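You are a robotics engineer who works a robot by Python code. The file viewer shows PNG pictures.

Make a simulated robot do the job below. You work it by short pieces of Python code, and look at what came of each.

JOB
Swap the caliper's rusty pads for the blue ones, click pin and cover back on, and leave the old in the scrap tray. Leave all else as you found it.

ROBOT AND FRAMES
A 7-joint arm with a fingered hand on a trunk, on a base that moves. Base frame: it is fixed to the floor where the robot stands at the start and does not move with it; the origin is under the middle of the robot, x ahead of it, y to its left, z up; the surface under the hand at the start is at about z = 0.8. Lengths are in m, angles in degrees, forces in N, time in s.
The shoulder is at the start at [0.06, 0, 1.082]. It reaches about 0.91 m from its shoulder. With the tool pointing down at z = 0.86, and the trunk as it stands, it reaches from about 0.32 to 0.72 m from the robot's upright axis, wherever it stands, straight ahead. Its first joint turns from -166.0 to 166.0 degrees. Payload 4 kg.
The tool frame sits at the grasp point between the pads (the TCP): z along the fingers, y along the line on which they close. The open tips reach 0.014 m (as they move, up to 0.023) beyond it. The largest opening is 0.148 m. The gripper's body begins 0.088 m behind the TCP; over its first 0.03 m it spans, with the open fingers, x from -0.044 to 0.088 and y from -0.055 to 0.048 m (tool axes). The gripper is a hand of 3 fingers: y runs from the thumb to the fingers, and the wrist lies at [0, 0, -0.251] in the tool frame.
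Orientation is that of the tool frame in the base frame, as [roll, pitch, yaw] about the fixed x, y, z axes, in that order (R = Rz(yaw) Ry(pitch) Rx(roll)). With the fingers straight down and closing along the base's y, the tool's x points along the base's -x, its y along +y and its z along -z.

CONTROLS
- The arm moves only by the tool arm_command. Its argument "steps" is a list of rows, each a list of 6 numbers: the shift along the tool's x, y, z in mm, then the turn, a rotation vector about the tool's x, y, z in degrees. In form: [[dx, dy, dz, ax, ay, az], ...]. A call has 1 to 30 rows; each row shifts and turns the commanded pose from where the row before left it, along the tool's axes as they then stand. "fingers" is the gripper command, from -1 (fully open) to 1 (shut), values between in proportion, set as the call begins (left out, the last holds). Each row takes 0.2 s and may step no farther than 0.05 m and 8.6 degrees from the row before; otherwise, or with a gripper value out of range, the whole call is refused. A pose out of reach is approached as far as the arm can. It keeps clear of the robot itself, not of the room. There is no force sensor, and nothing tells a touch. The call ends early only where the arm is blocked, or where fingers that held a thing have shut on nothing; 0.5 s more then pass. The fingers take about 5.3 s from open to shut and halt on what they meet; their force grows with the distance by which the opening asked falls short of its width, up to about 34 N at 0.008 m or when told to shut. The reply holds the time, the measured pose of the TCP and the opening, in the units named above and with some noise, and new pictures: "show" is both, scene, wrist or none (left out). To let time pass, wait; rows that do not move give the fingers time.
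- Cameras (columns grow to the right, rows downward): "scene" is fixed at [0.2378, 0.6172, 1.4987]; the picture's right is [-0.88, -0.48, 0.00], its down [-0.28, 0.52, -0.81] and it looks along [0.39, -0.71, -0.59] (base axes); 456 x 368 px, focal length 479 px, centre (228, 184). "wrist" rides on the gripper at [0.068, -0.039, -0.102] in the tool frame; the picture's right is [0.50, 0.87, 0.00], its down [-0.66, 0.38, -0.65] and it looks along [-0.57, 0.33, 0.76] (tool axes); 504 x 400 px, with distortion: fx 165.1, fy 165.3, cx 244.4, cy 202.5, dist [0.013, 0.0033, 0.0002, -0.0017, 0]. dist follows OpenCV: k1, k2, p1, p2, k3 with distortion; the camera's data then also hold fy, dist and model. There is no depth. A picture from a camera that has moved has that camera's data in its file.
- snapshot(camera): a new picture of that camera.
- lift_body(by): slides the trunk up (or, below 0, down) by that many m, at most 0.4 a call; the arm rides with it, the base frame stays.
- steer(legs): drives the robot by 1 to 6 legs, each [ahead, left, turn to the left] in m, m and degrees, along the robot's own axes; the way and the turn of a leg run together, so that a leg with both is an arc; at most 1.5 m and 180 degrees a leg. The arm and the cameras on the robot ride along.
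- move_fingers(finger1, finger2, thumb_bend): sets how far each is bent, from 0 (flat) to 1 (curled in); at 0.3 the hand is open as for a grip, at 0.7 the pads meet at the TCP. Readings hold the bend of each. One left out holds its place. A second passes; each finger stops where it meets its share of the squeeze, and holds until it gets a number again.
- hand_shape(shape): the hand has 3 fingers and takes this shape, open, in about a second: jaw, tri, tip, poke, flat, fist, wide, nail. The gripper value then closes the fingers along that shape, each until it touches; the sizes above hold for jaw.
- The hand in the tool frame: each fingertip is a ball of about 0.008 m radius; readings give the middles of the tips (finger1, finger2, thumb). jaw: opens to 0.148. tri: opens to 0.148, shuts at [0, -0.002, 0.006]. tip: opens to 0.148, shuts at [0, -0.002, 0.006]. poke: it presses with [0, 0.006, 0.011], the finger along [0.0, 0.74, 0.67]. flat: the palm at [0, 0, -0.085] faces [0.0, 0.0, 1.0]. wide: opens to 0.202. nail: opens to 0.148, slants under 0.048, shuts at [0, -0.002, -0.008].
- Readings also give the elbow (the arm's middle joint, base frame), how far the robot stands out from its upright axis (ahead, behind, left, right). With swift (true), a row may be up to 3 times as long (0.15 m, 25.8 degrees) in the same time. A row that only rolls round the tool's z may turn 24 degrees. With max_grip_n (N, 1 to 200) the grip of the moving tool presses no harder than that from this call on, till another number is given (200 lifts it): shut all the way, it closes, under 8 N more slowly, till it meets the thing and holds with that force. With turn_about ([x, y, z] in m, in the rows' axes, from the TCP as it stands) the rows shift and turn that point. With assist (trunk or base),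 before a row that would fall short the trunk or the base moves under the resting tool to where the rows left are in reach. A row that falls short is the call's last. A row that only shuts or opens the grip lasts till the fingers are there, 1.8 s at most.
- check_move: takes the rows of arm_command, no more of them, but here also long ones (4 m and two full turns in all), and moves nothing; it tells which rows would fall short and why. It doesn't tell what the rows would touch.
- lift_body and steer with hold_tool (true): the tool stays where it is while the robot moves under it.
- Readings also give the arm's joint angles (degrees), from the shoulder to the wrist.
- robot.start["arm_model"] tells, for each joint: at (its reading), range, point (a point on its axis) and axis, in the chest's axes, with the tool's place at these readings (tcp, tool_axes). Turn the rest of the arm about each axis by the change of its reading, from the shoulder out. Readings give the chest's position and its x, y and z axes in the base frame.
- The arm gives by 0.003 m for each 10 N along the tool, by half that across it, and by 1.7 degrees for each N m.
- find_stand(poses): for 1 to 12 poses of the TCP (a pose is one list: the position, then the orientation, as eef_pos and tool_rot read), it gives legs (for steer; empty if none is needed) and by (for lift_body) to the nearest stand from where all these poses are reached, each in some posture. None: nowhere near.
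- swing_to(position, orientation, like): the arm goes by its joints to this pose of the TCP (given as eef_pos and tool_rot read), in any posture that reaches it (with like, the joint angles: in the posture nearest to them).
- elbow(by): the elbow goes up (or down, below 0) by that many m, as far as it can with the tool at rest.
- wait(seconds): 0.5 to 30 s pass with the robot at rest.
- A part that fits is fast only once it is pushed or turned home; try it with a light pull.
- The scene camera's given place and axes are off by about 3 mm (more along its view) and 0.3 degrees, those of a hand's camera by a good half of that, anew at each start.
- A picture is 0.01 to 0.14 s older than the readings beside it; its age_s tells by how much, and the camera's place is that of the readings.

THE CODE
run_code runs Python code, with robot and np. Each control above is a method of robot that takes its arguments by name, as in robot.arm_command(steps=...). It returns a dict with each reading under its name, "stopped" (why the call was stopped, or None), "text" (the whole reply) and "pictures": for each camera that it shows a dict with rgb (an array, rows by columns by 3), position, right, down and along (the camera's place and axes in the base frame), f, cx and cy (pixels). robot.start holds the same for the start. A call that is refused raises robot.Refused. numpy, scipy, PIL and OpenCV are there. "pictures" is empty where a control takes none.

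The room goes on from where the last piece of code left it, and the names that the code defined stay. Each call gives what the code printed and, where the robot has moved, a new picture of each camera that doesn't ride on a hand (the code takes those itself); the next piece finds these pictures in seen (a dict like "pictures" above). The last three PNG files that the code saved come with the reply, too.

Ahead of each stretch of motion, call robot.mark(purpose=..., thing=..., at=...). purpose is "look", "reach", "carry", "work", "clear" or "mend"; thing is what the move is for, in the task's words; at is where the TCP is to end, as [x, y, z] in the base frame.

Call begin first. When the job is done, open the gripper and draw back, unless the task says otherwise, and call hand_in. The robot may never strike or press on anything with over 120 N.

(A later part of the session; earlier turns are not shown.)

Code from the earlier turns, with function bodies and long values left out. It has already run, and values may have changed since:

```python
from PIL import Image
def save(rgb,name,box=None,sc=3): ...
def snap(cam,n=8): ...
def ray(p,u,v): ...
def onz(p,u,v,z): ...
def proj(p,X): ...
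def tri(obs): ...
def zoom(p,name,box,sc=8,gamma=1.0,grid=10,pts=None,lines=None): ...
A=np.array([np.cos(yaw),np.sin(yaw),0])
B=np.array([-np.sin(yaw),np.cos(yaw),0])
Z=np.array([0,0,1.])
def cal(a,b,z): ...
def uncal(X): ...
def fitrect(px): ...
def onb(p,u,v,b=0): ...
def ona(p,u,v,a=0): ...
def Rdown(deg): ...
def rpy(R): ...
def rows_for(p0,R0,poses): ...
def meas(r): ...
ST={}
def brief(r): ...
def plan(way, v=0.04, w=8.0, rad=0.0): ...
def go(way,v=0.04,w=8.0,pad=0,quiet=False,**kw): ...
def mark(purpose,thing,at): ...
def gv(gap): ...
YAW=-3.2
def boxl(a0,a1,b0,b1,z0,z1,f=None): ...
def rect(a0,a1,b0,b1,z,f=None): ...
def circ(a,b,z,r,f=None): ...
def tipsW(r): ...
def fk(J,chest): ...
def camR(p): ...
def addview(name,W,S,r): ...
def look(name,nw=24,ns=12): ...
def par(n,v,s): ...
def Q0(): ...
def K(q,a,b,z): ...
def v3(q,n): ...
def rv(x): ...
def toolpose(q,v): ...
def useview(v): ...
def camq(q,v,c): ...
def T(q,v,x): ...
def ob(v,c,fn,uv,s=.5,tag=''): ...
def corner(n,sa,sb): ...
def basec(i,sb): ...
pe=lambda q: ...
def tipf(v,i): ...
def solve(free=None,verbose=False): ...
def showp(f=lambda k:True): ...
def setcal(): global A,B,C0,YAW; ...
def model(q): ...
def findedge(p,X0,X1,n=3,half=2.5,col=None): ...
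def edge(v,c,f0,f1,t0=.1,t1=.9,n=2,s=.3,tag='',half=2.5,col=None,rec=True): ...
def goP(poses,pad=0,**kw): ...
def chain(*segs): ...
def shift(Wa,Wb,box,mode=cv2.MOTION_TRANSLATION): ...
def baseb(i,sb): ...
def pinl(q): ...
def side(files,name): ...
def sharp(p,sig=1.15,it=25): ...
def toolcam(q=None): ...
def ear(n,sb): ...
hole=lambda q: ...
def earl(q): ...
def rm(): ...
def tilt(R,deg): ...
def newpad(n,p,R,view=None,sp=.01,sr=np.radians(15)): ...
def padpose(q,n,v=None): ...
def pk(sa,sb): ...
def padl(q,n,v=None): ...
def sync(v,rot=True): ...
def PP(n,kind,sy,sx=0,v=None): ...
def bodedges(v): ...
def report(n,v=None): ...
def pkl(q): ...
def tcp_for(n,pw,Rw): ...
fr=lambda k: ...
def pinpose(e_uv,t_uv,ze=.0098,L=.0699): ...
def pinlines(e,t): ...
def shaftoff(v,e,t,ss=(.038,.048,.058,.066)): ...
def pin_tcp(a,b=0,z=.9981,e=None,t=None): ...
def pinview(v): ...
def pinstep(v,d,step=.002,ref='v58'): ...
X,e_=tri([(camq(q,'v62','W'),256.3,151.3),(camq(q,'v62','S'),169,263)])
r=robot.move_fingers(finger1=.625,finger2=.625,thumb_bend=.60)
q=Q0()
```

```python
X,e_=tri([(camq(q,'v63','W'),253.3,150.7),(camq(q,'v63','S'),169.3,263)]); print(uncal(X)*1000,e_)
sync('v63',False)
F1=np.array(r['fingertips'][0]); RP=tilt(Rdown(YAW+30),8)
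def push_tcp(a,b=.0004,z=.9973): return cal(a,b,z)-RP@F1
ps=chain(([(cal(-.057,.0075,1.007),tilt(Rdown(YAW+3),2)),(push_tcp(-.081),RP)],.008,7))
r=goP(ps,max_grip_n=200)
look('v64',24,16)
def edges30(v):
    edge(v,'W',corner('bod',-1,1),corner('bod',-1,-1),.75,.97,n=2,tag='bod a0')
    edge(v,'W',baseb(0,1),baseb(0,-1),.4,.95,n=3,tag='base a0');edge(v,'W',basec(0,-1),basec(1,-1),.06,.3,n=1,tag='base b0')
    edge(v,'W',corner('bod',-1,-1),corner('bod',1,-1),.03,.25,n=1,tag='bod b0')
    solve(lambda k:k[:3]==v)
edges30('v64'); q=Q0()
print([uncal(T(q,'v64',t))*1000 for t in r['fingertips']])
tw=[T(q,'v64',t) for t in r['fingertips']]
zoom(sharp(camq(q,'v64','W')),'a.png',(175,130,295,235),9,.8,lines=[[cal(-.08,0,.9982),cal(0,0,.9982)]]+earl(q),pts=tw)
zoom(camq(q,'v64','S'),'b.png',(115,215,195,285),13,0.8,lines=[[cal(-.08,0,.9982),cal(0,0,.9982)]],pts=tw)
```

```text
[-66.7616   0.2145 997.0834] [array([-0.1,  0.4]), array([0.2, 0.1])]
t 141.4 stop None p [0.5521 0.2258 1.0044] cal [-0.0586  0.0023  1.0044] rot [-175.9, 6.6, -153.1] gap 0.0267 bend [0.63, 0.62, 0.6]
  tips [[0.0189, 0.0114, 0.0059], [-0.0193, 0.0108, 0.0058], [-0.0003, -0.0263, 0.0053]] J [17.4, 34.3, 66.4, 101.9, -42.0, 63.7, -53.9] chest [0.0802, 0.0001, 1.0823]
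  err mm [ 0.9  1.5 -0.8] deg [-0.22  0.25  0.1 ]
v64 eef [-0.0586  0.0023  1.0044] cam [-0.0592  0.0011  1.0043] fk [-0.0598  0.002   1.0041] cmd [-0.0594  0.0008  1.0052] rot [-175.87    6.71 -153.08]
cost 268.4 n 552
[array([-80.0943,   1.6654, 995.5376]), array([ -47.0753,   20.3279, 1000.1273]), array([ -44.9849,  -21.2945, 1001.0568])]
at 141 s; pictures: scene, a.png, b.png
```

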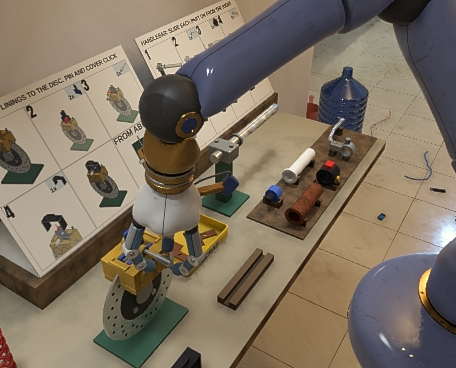

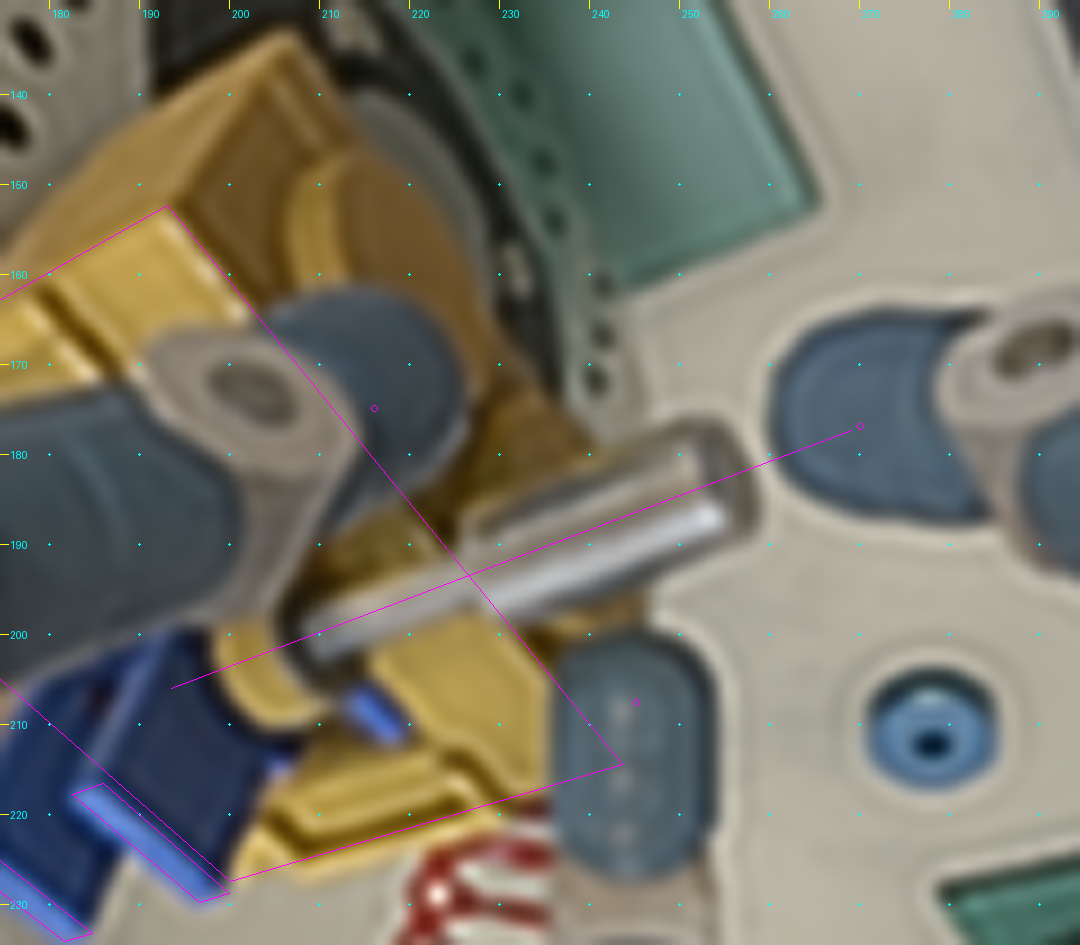

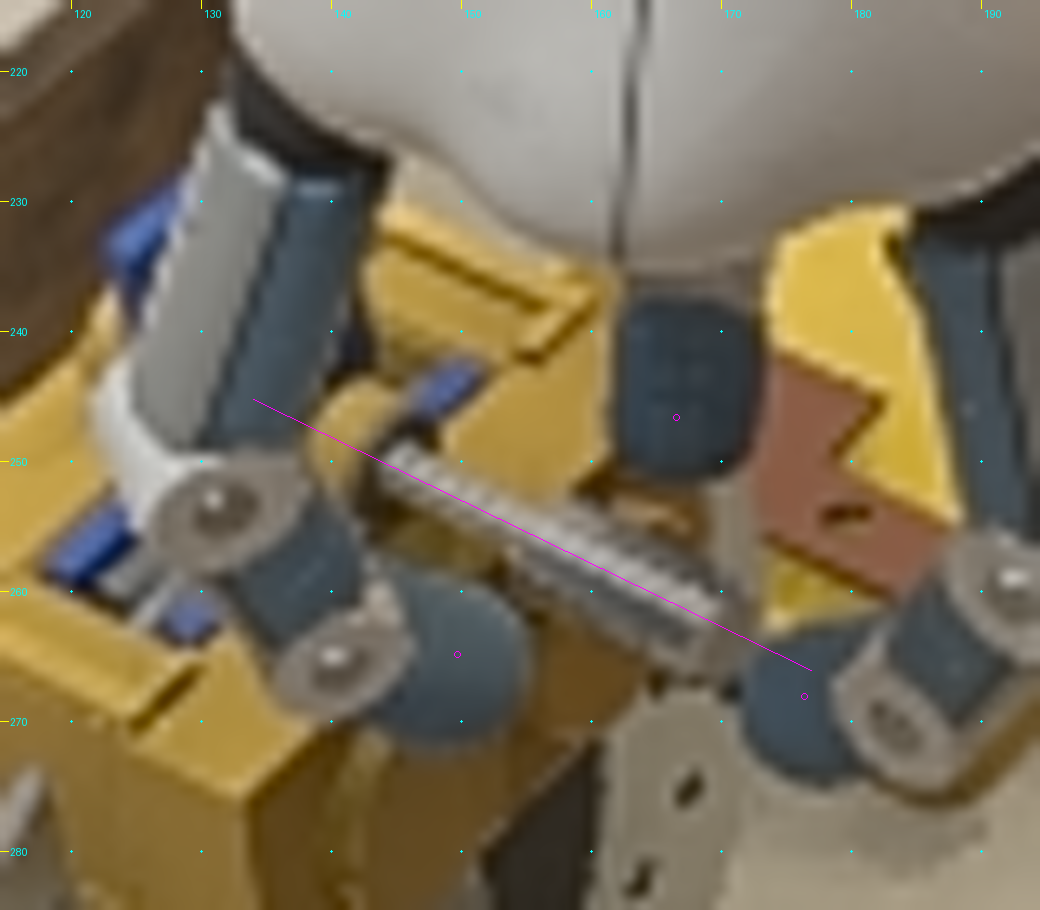

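```python
mark('work','pin',push_tcp(-.053))
def pushview(v):
    look(v,24,16); edges30(v); q=Q0()
    tw=[T(q,v,t) for t in ST['r']['fingertips']]; print([uncal(t)*1000 for t in tw])
    L=[[cal(-.08,0,.9982),cal(0,0,.9982)]]+circ(q['pin_a0'],0,.9978,.0062)
    zoom(sharp(camq(q,v,'W')),'a.png',(185,140,285,235),10,.8,lines=L+earl(q),pts=tw,grid=5)
    zoom(camq(q,v,'S'),'b.png',(110,215,190,285),13,0.8,lines=L,pts=tw,grid=5)
p=ST['p']
r=goP(chain(([(p+.004*A-.0017*B+.0007*Z,None),(p+.016*A-.0017*B+.0007*Z,None)],.0025)))
pushview('v65')
```

```text
t 143.5 stop None p [0.5632 0.2215 1.0039] cal [-0.0473 -0.0013  1.0039] rot [-176.0, 6.5, -153.2] gap 0.0242 bend [0.65, 0.62, 0.6]
  tips [[0.0163, 0.0087, 0.0033], [-0.0193, 0.0108, 0.0058], [-0.0003, -0.0263, 0.0053]] J [16.8, 35.9, 65.2, 99.2, -42.4, 64.9, -55.5] chest [0.0786, -0.0007, 1.0811]
  err mm [-3.9 -0.2 -2. ] deg [-0.17  0.39  0.02]
v65 eef [-0.0473 -0.0013  1.0039] cam [-0.0452  0.0001  1.0041] fk [-0.0454 -0.0012  1.0038] cmd [-0.0434 -0.0009  1.0059] rot [-176.      6.52 -153.21]
cost 278.3 n 559
[array([-63.7588,  -1.5656, 998.7809]), array([ -33.9106,   18.0597, 1000.1777]), array([ -31.8984,  -23.5665, 1001.1111])]
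at 144 s; pictures: scene, a.png, b.png
```

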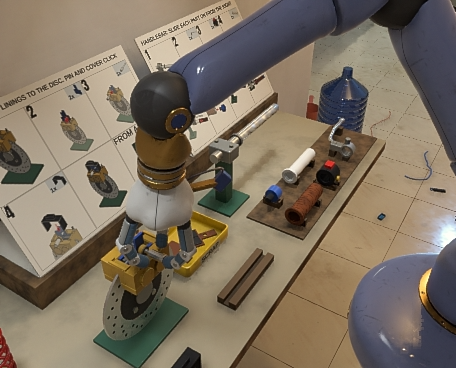

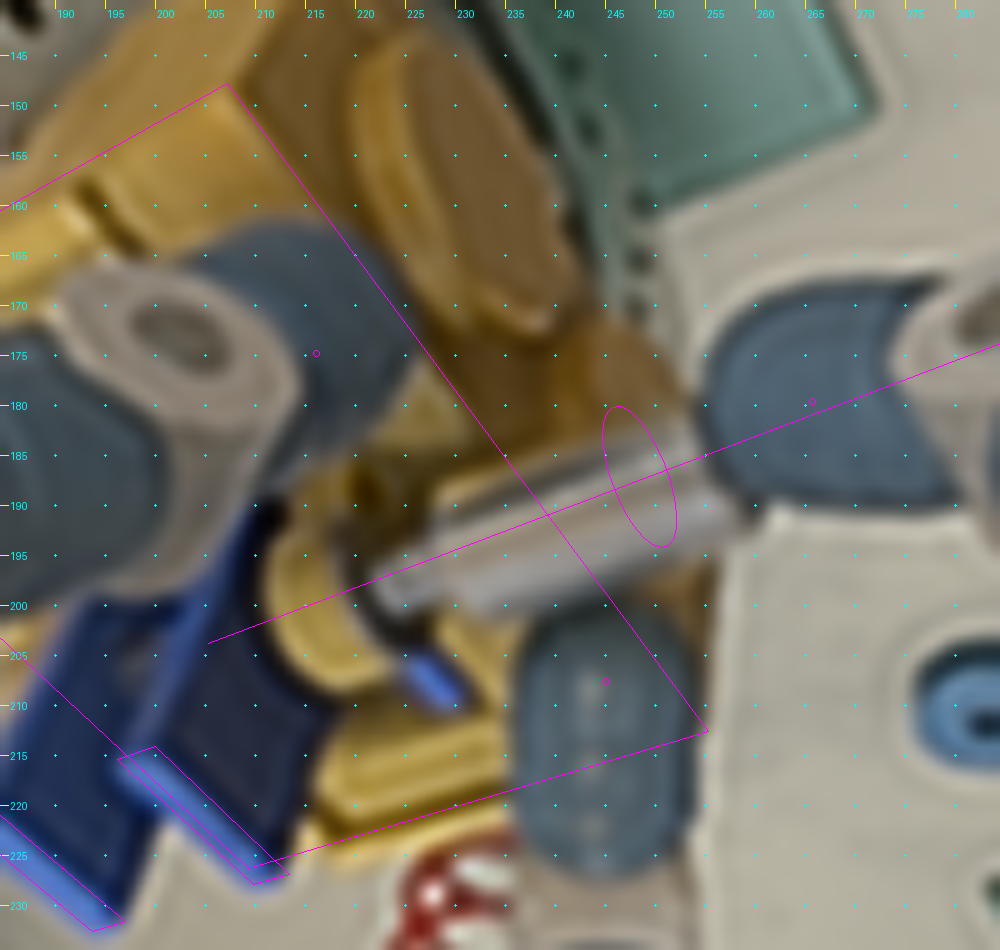

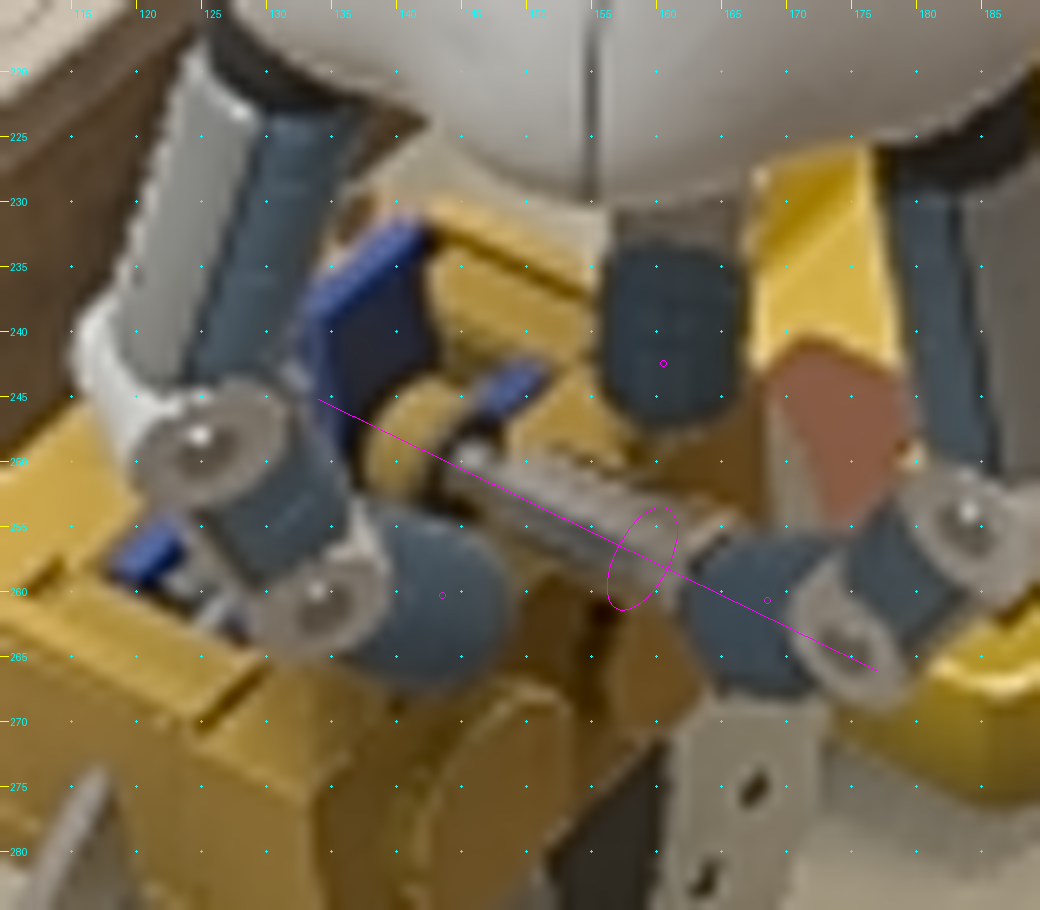

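```python
q=Q0()
fs=[]
for i,(v,box) in enumerate([('v64',(200,165,275,215)),('v65',(200,165,275,215))]):
    L=[[cal(-.08,0,.9982),cal(0,0,.9982)]]
    a0={'v64':-.0668,'v65':-.0555}[v]
    zoom(sharp(camq(q,v,'W')),'ab'[i]+'.png',box,14,.9,grid=5,lines=circ(a0,0,.9982,.0062)+circ(a0+.026,0,.9982,.0062)+circ(-.0216,0,.9982,.0075))
zoom(camq(q,'v65','S'),'c.png',(135,240,180,272),22,.8,grid=5,lines=circ(a0,0,.9982,.0062)+circ(a0+.026,0,.9982,.0062)+circ(-.0216,0,.9982,.0075))
```

```text
at 144 s; pictures: a.png, b.png, c.png
```

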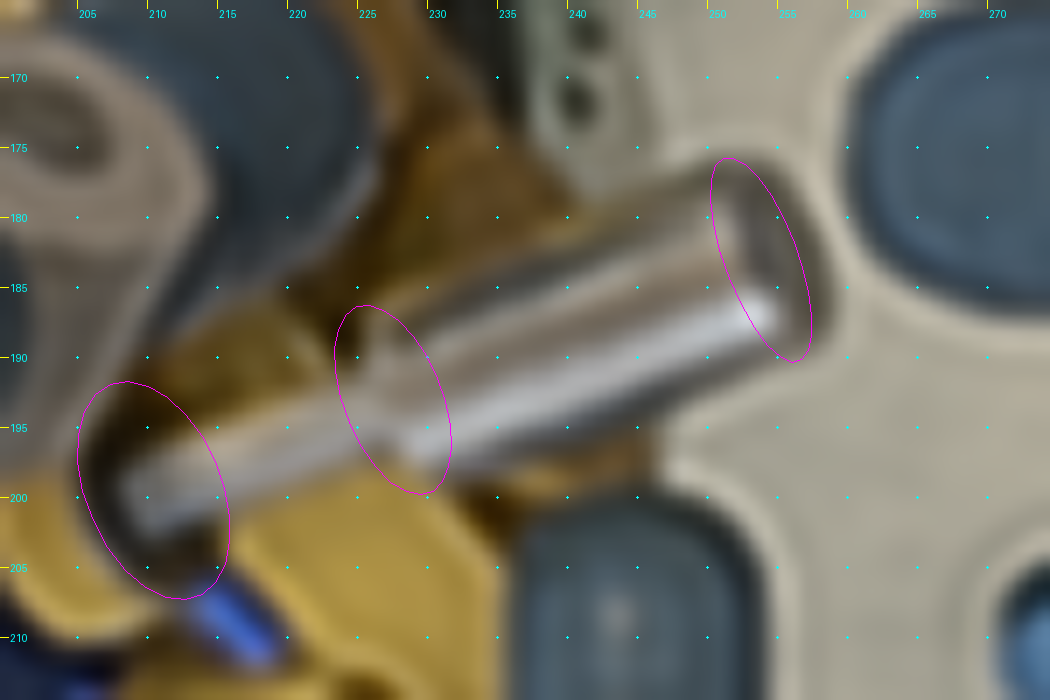

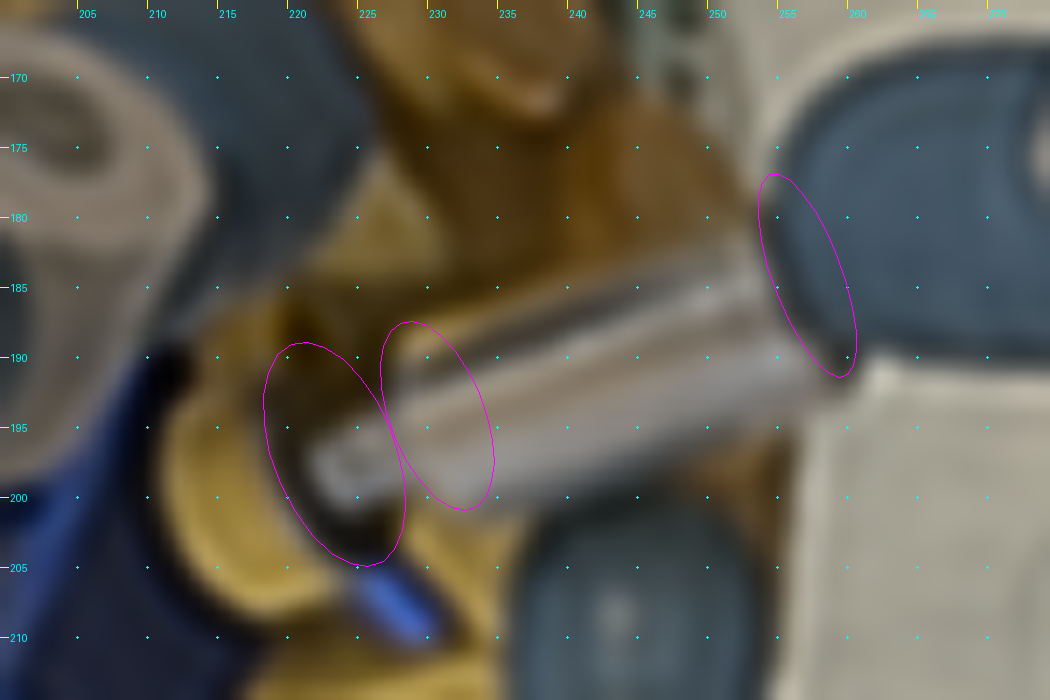

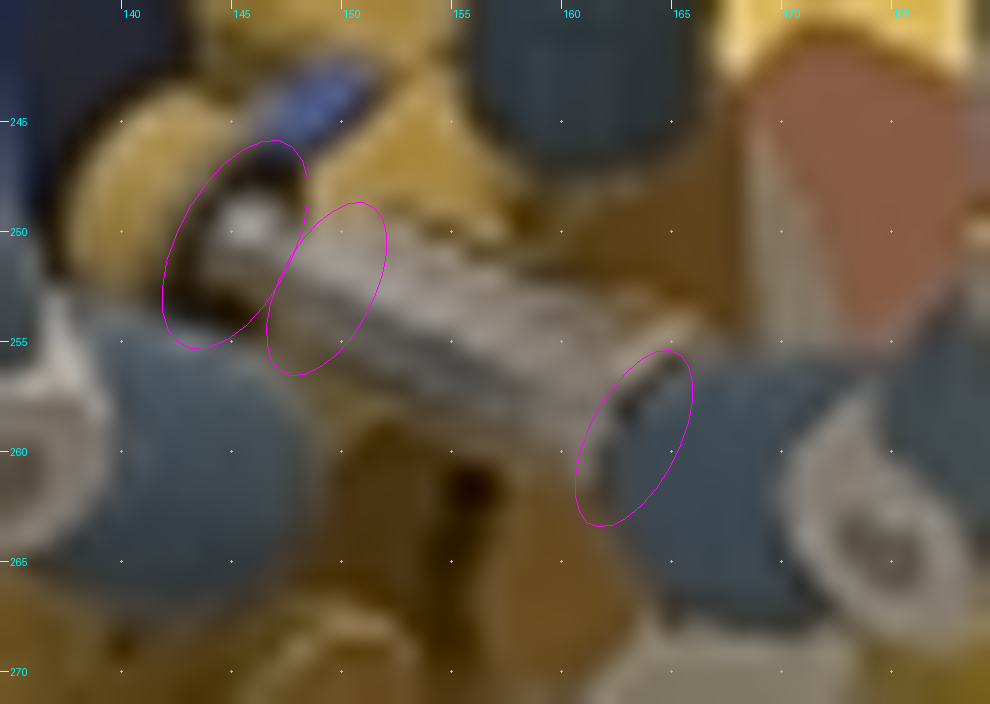

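```python
p=ST['p']
r=goP(chain(([(p+.0006*B-.0042*Z,None)],.0015)),pad=1)
pushview('v66')
q=Q0()
def pinz(v,a0):
    q=Q0(); L=circ(a0,0,.9982,.0062)+circ(a0+.026,0,.9982,.0062)
    zoom(sharp(camq(q,v,'W')),'a.png',(195,160,275,225),13,.9,grid=5,lines=L)
    zoom(camq(q,v,'S'),'b.png',(125,230,180,275),18,.8,grid=5,lines=L)
pinz('v66',-.0474)
```

```text
t 144.9 stop None p [0.5669 0.2221 1.0018] cal [-0.0436 -0.0005  1.0018] rot [-175.9, 6.9, -153.3] gap 0.0274 bend [0.62, 0.62, 0.6]
  tips [[0.0198, 0.0113, 0.0062], [-0.0193, 0.0108, 0.0058], [-0.0003, -0.0263, 0.0053]] J [16.7, 36.0, 64.9, 99.4, -42.9, 64.3, -55.3] chest [0.0801, 0.0004, 1.0809]
  err mm [-0.2 -0.2  0.1] deg [-0.08 -0.02 -0.1 ]
v66 eef [-0.0436 -0.0005  1.0018] cam [-0.0436 -0.0016  1.0013] fk [-0.0432 -0.0012  1.0016] cmd [-0.0434 -0.0003  1.0017] rot [-175.91    6.8  -153.18]
no edge v66 W bod b0
cost 282.1 n 565
[array([-64.9412,  -1.5947, 992.7398]), array([-31.216 ,  17.549 , 997.7743]), array([-29.1923, -24.0776, 998.6654])]
at 145 s; pictures: scene, a.png, b.png
```

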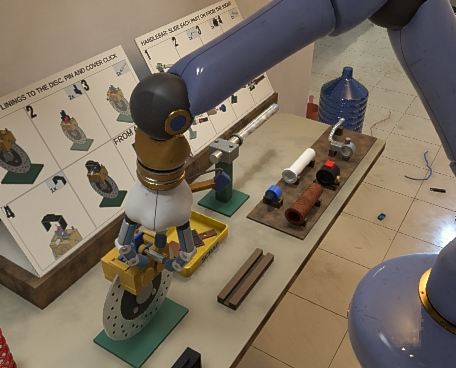

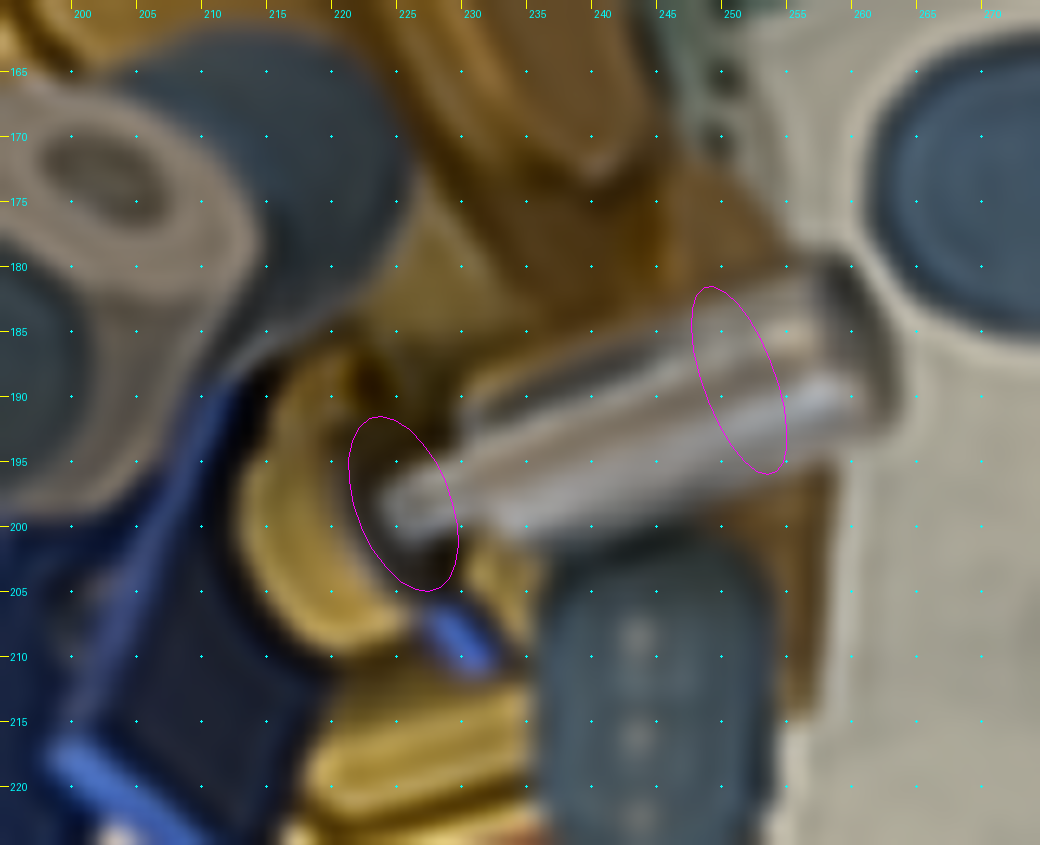

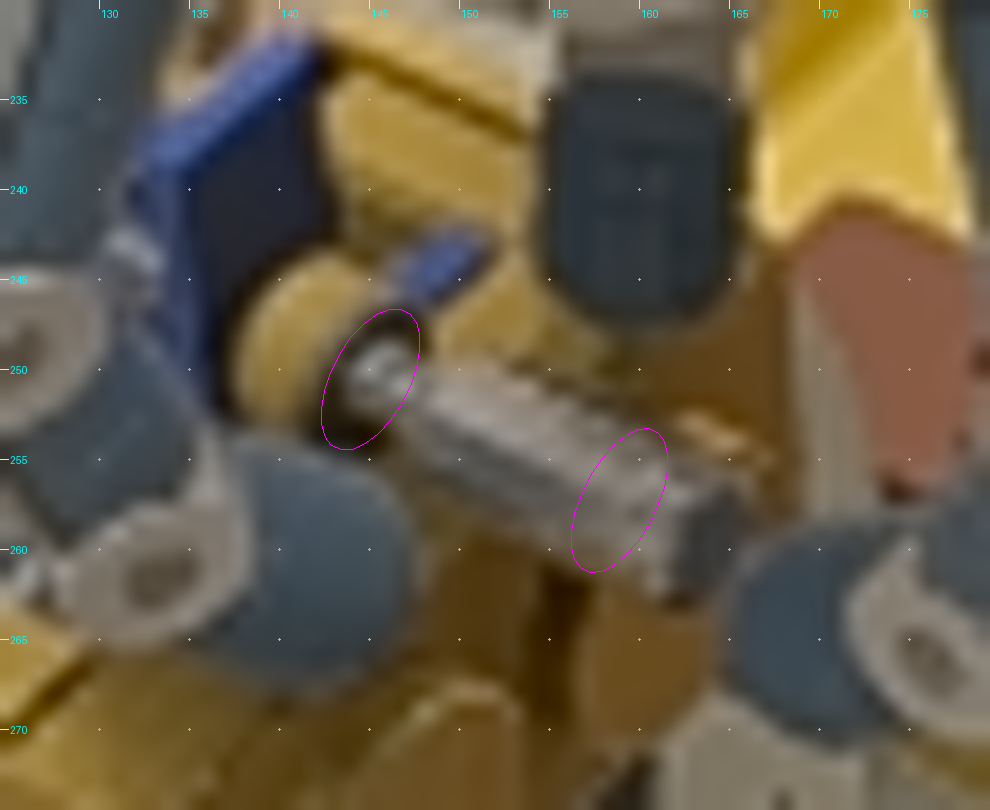

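```python
X,e_=tri([(camq(q,'v66','W'),260,186),(camq(q,'v66','S'),163.4,259.7)]); print(uncal(X)*1000,e_)
p=ST['p']; d=.0015*B+.003*Z
r=goP([(p+d*.6,ST['R']),(p+d,ST['R'])]+[(p+d+A*s,ST['R']) for s in (.0015,.003,.0045,.006,.0075)],max_grip_n=6)
pushview('v67'); pinz('v67',-.0474)
```

```text
[-55.3545   0.2105 998.0933] [array([ 0.4, -0.4]), array([-0.2, -0.2])]
t 146.8 stop None p [0.5731 0.2228 1.0047] cal [-0.0375  0.0006  1.0047] rot [-175.9, 6.8, -153.2] gap 0.0302 bend [0.6, 0.62, 0.6]
  tips [[0.022, 0.0128, 0.0068], [-0.0193, 0.0108, 0.0058], [-0.0003, -0.0263, 0.0053]] J [16.0, 36.7, 64.5, 97.6, -42.9, 65.4, -56.1] chest [0.0796, 0.0004, 1.0809]
  err mm [-1.6 -0.5  0. ] deg [-0.13  0.07  0.  ]
v67 eef [-0.0375  0.0006  1.0047] cam [-0.0377  0.0009  1.0048] fk [-0.0373  0.0002  1.0044] cmd [-0.0359  0.0012  1.0047] rot [-175.89    6.66 -153.14]
cost 286.3 n 572
[array([-61.9788,   0.0248, 994.5915]), array([ -25.7036,   18.9989, 1000.4896]), array([ -23.655 ,  -22.6257, 1001.4174])]
at 147 s; pictures: scene, a.png, b.png
```

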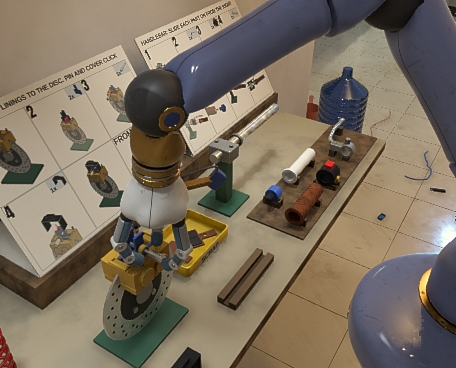

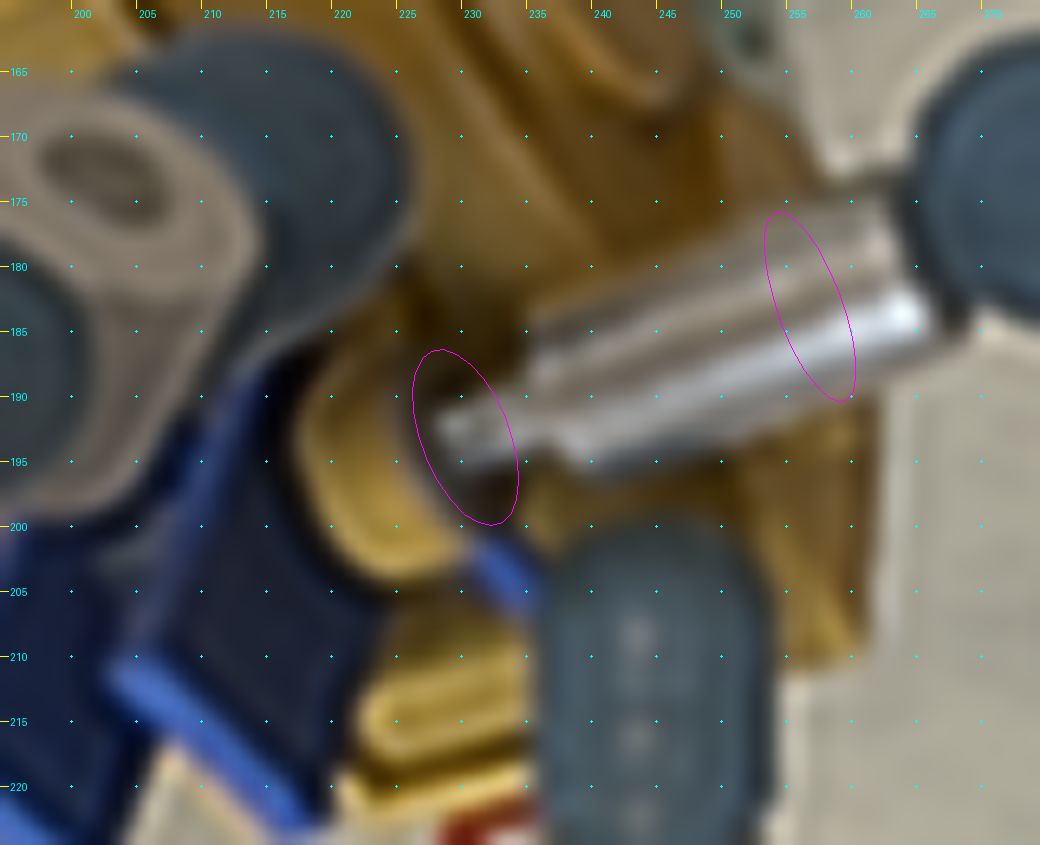

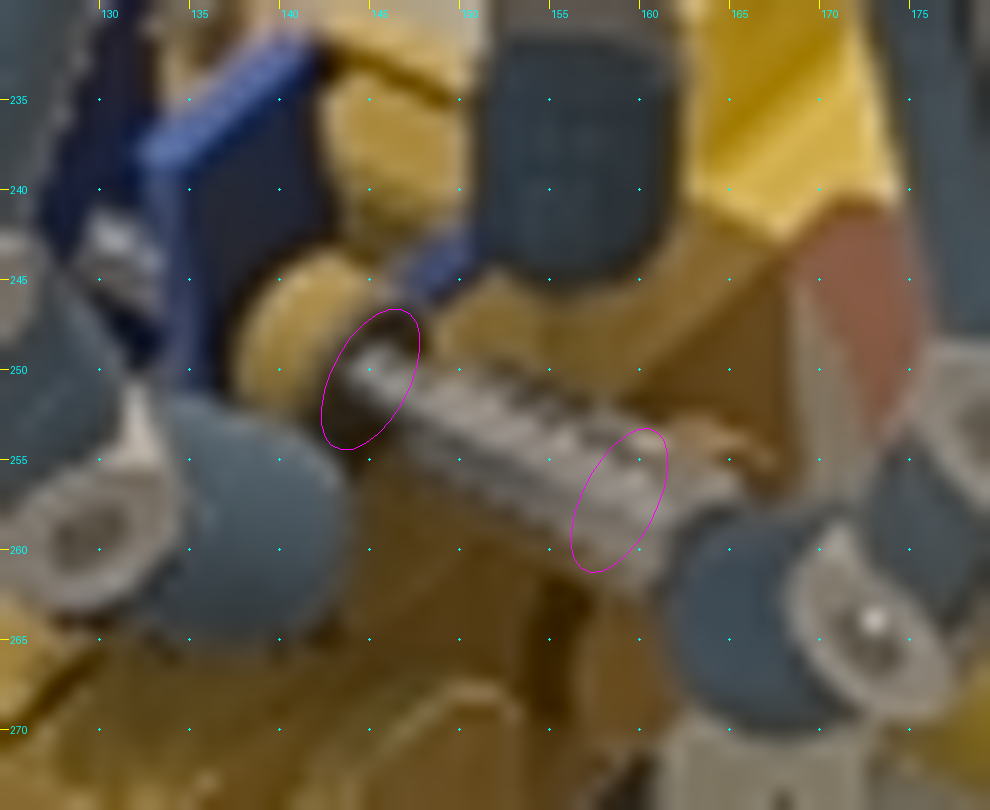

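```python
print(ST['p'], uncal(ST['p']))
print(ST['r']['text'])
```

```text
[0.5747 0.2233 1.0047] [-0.0359  0.0012  1.0047]
t: 146.8
eef_pos: [0.5731, 0.2228, 1.0047]
tool_rot: [-175.9, 6.8, -153.2]
finger_gap: 0.0302
shape: fingers
bend: [0.6, 0.62, 0.6]
fingertips: [[0.022, 0.0128, 0.0068], [-0.0193, 0.0108, 0.0058], [-0.0003, -0.0263, 0.0053]]
joint angles: [16.0, 36.7, 64.5, 97.6, -42.9, 65.4, -56.1]
elbow: [0.3553, -0.0279, 1.3422]
joints allow a turn about the tool's z of: [260.0, -130.0]
trunk travel left (down, up): [-0.517, 0.073]
robot x, y, heading: [0.0813, 0.001, 0.1]
stands out: [0.531, 0.324, 0.325, 0.261]
chest position: [0.0796, 0.0004, 1.0809]
chest axes: [[1.0, 0.0001, 0.0004], [-0.0001, 1.0, -0.0001], [-0.0004, 0.0001, 1.0]]
at 147 s; pictures: none, as the robot has not moved
```

```python
pushview('v68')
q=Q0()
Image.fromarray(np.clip(camq(q,'v68','W')['rgb'],0,255).astype(np.uint8)).resize((1008,800),Image.BICUBIC).save('c.png')
```

```text
v68 eef [-0.0375  0.0006  1.0047] cam [-0.0377  0.0009  1.0048] fk [-0.0373  0.0002  1.0044] cmd [-0.0359  0.0012  1.0047] rot [-175.89    6.66 -153.14]
cost 291.2 n 579
[array([-61.974 ,  -0.0169, 994.58  ]), array([ -25.6988,   18.9569, 1000.4787]), array([ -23.6502,  -22.6676, 1001.4049])]
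at 147 s; pictures: a.png, b.png, c.png
```

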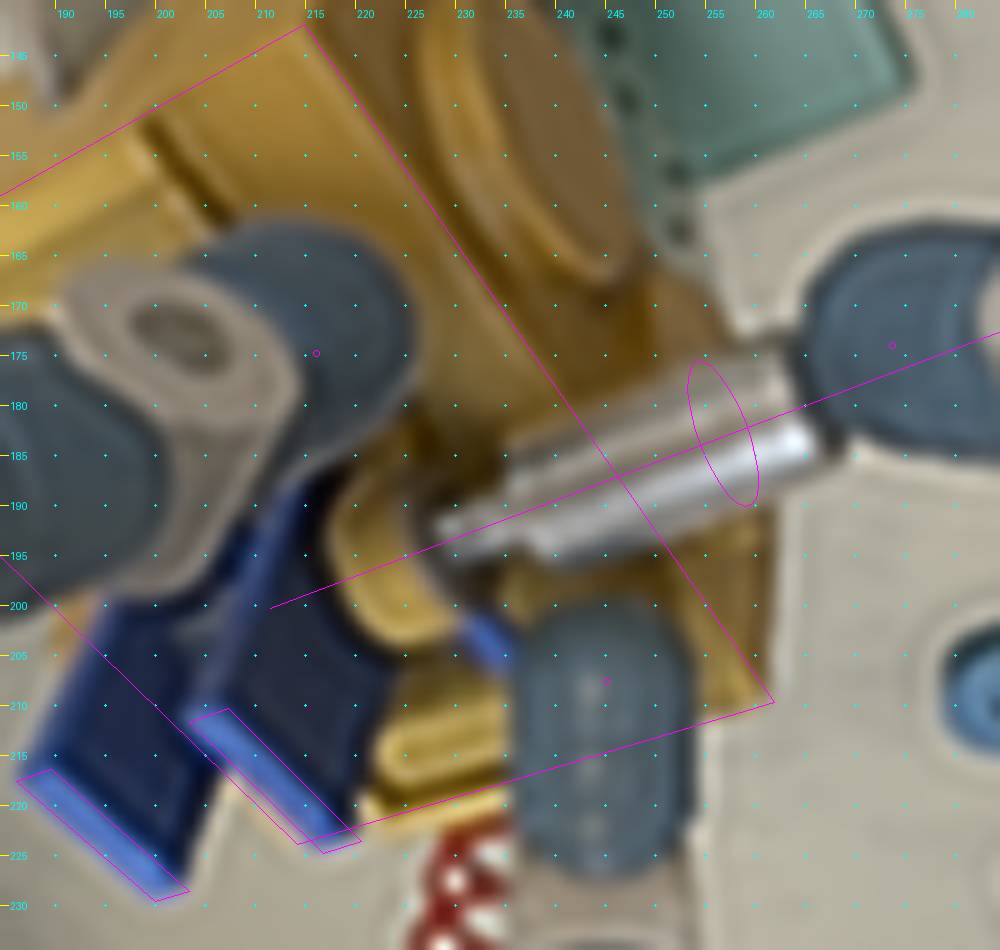

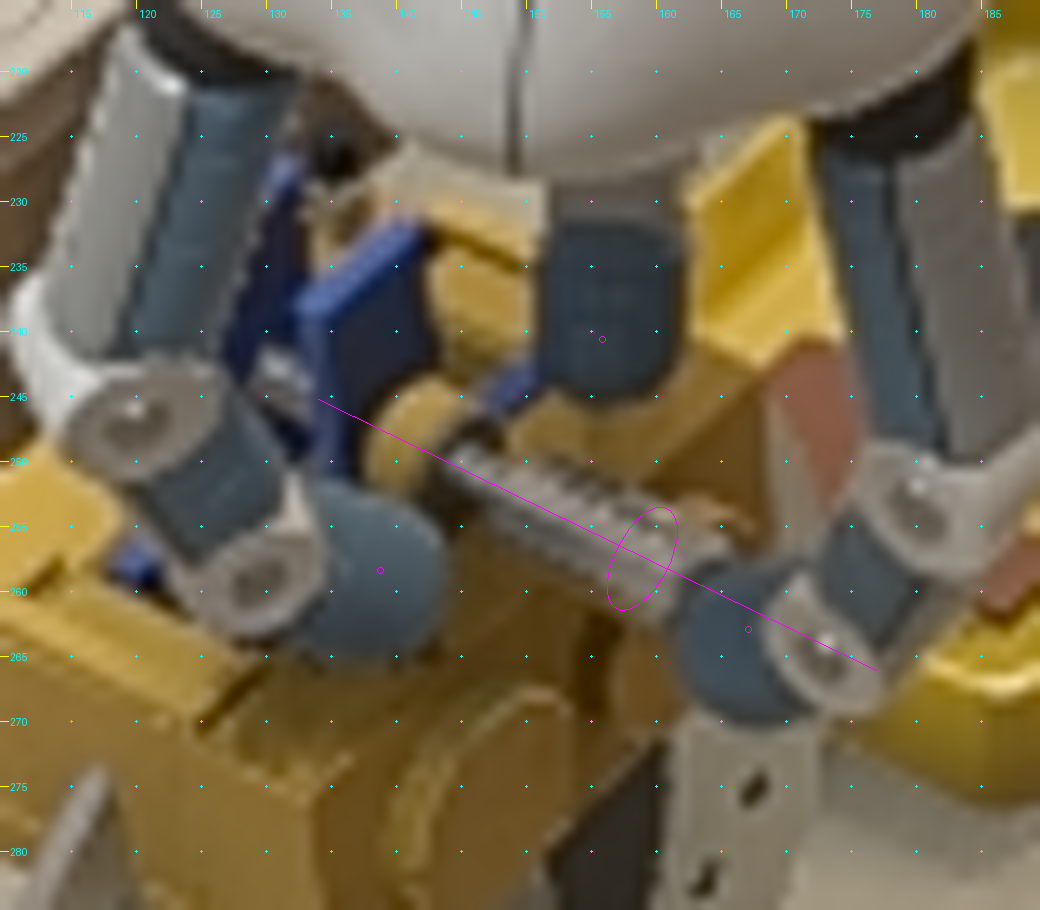

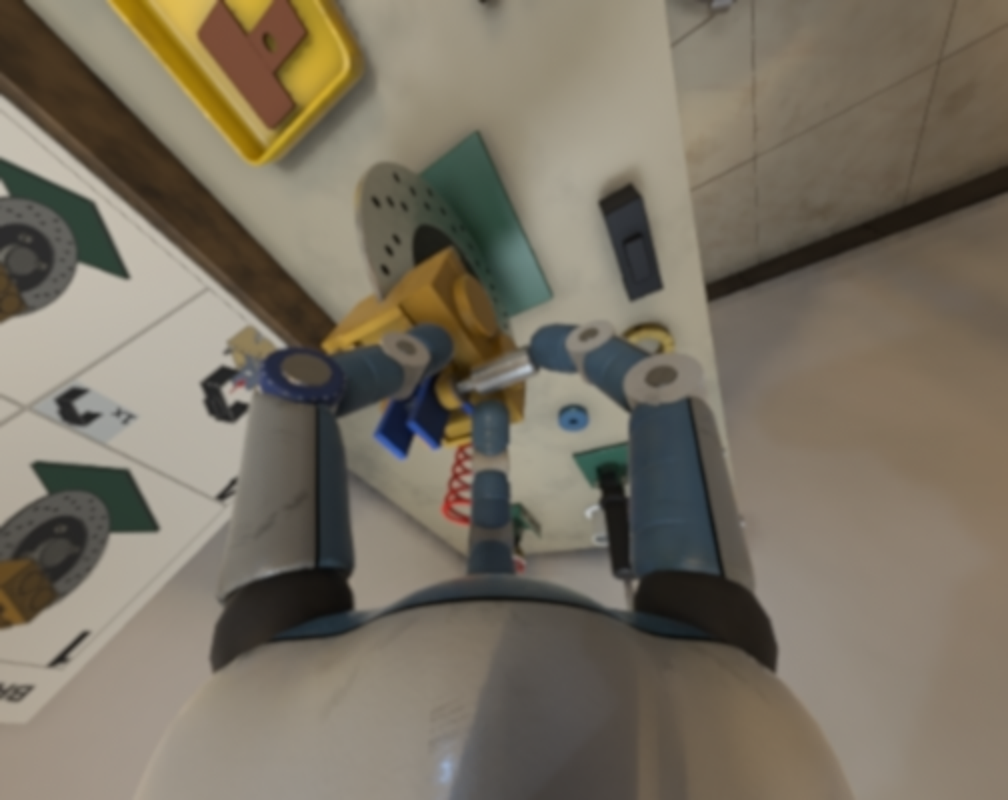

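```python
p0=uncal(ST['p'])
tgt=cal(p0[0]+.002,p0[1],p0[2]-.0012)
mark('work','pin',tgt)
r=go([(tgt,ST['R'])],v=0.004,pad=3,max_grip_n=16)
pushview('v69')
```

```text
t 147.7 stop None p [0.575  0.2226 1.0038] cal [-0.0356  0.0005  1.0038] rot [-176.0, 6.7, -153.1] gap 0.0317 bend [0.59, 0.62, 0.6]
  tips [[0.0238, 0.0141, 0.0066], [-0.0193, 0.0108, 0.0058], [-0.0003, -0.0263, 0.0053]] J [15.8, 37.0, 64.3, 97.1, -42.9, 65.6, -56.3] chest [0.0798, 0.0001, 1.0815]
  err mm [-1.7 -0.6  0.3] deg [-0.08  0.21  0.12]
v69 eef [-0.0356  0.0005  1.0038] cam [-0.0361  0.      1.0039] fk [-0.0354  0.0005  1.0042] cmd [-0.0339  0.0012  1.0035] rot [-175.92    6.58 -153.06]
cost 293.5 n 586
[array([-62.1841,   0.2123, 993.8066]), array([-23.7134,  19.0228, 999.7488]), array([ -21.599 ,  -22.5985, 1000.6751])]
at 148 s; pictures: scene, a.png, b.png
```

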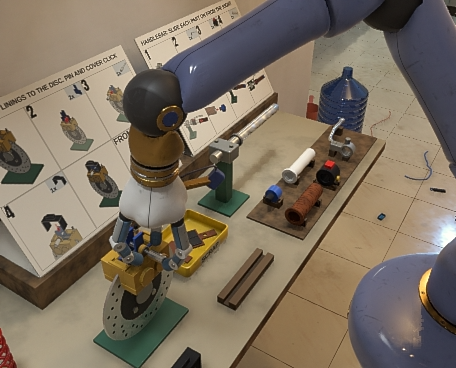

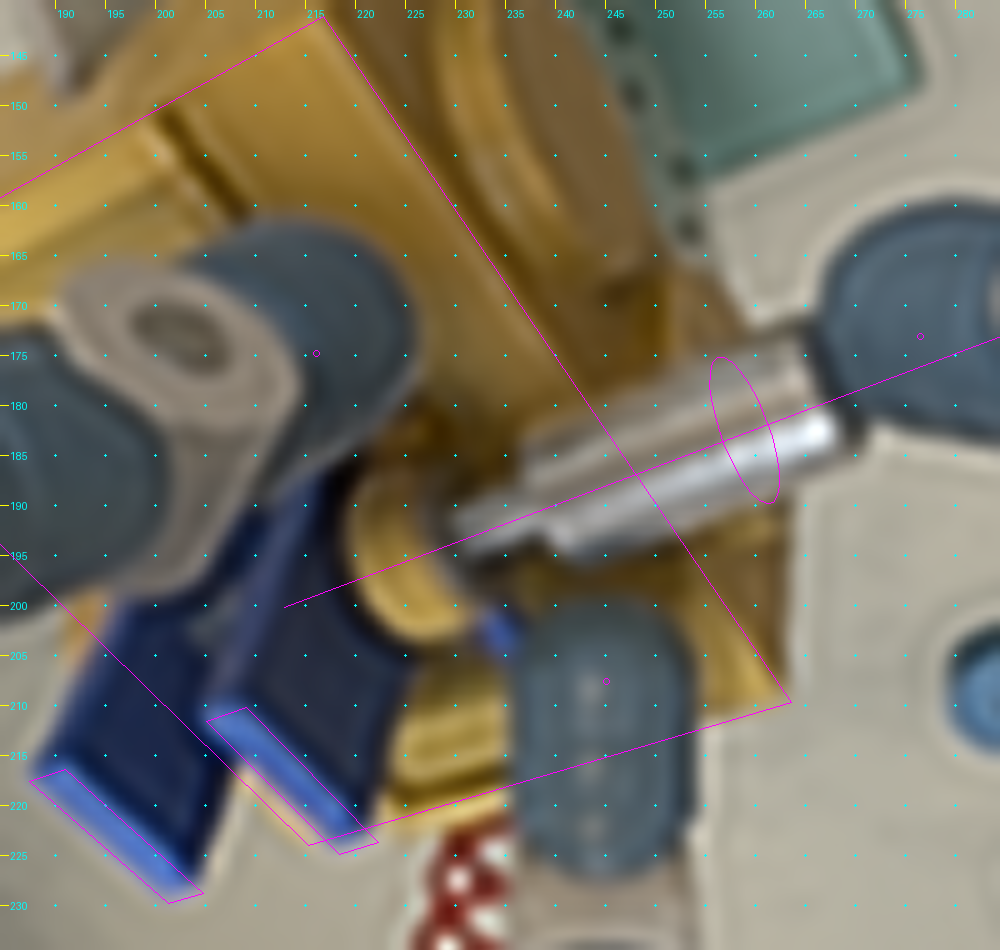

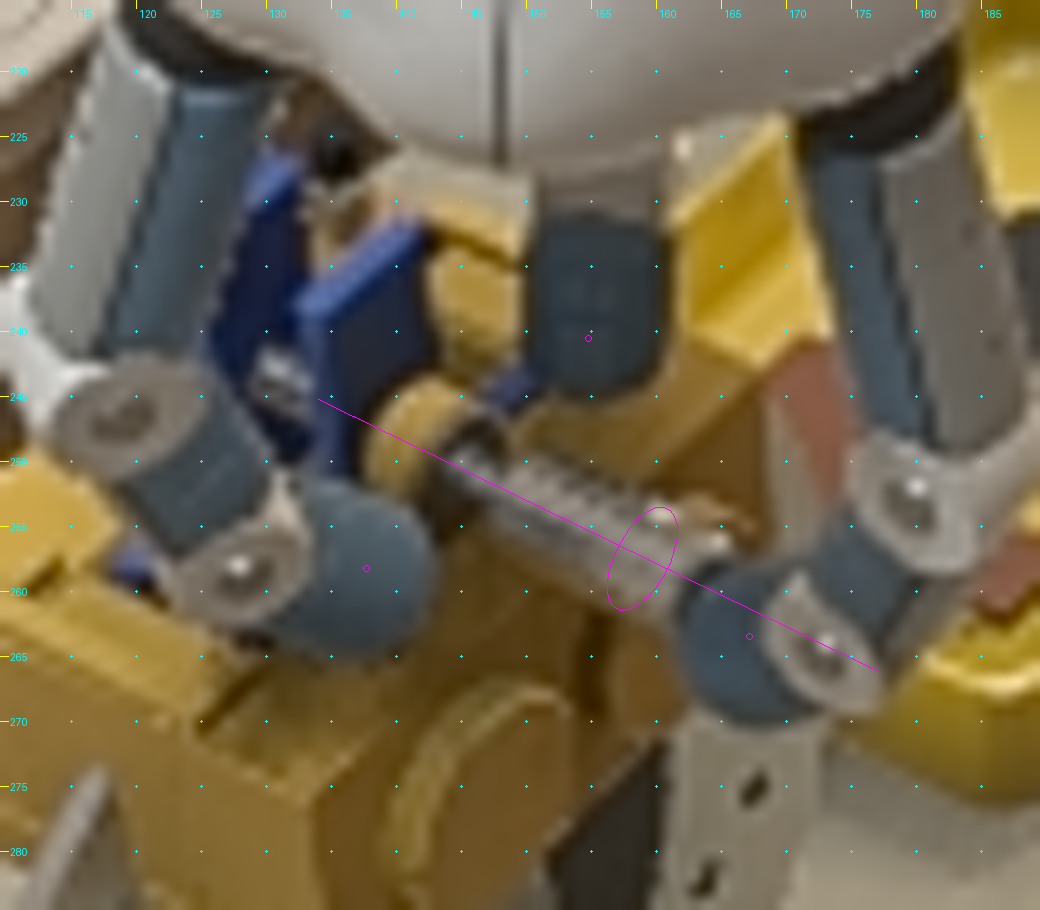

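```python
p0=uncal(ST['p'])
tgt=cal(p0[0]+.0005,p0[1],p0[2]-.0003)
mark('work','pin',tgt)
r=go([(tgt,ST['R'])],v=0.004,pad=4,max_grip_n=200)
pushview('v70')
```

```text
t 148.8 stop None p [0.5757 0.2219 1.005 ] cal [-0.0348 -0.0001  1.005 ] rot [-176.0, 6.7, -153.1] gap 0.0321 bend [0.59, 0.62, 0.6]
  tips [[0.0238, 0.0141, 0.0066], [-0.0193, 0.0108, 0.0058], [-0.0003, -0.0263, 0.0053]] J [15.7, 37.1, 64.2, 96.9, -43.0, 65.7, -56.4] chest [0.0797, 0.0001, 1.0815]
  err mm [-1.5 -1.3  1.8] deg [-0.08  0.21  0.12]
v70 eef [-0.0348 -0.0001  1.005 ] cam [-0.0346  0.0008  1.0047] fk [-0.0343  0.0004  1.0042] cmd [-0.0334  0.0012  1.0032] rot [-175.96    6.59 -153.09]
cost 301.5 n 593
[array([-61.6216,  -0.0057, 994.4766]), array([ -23.1403,   18.782 , 1000.4227]), array([ -21.0449,  -22.841 , 1001.3136])]
at 149 s; pictures: scene, a.png, b.png
```

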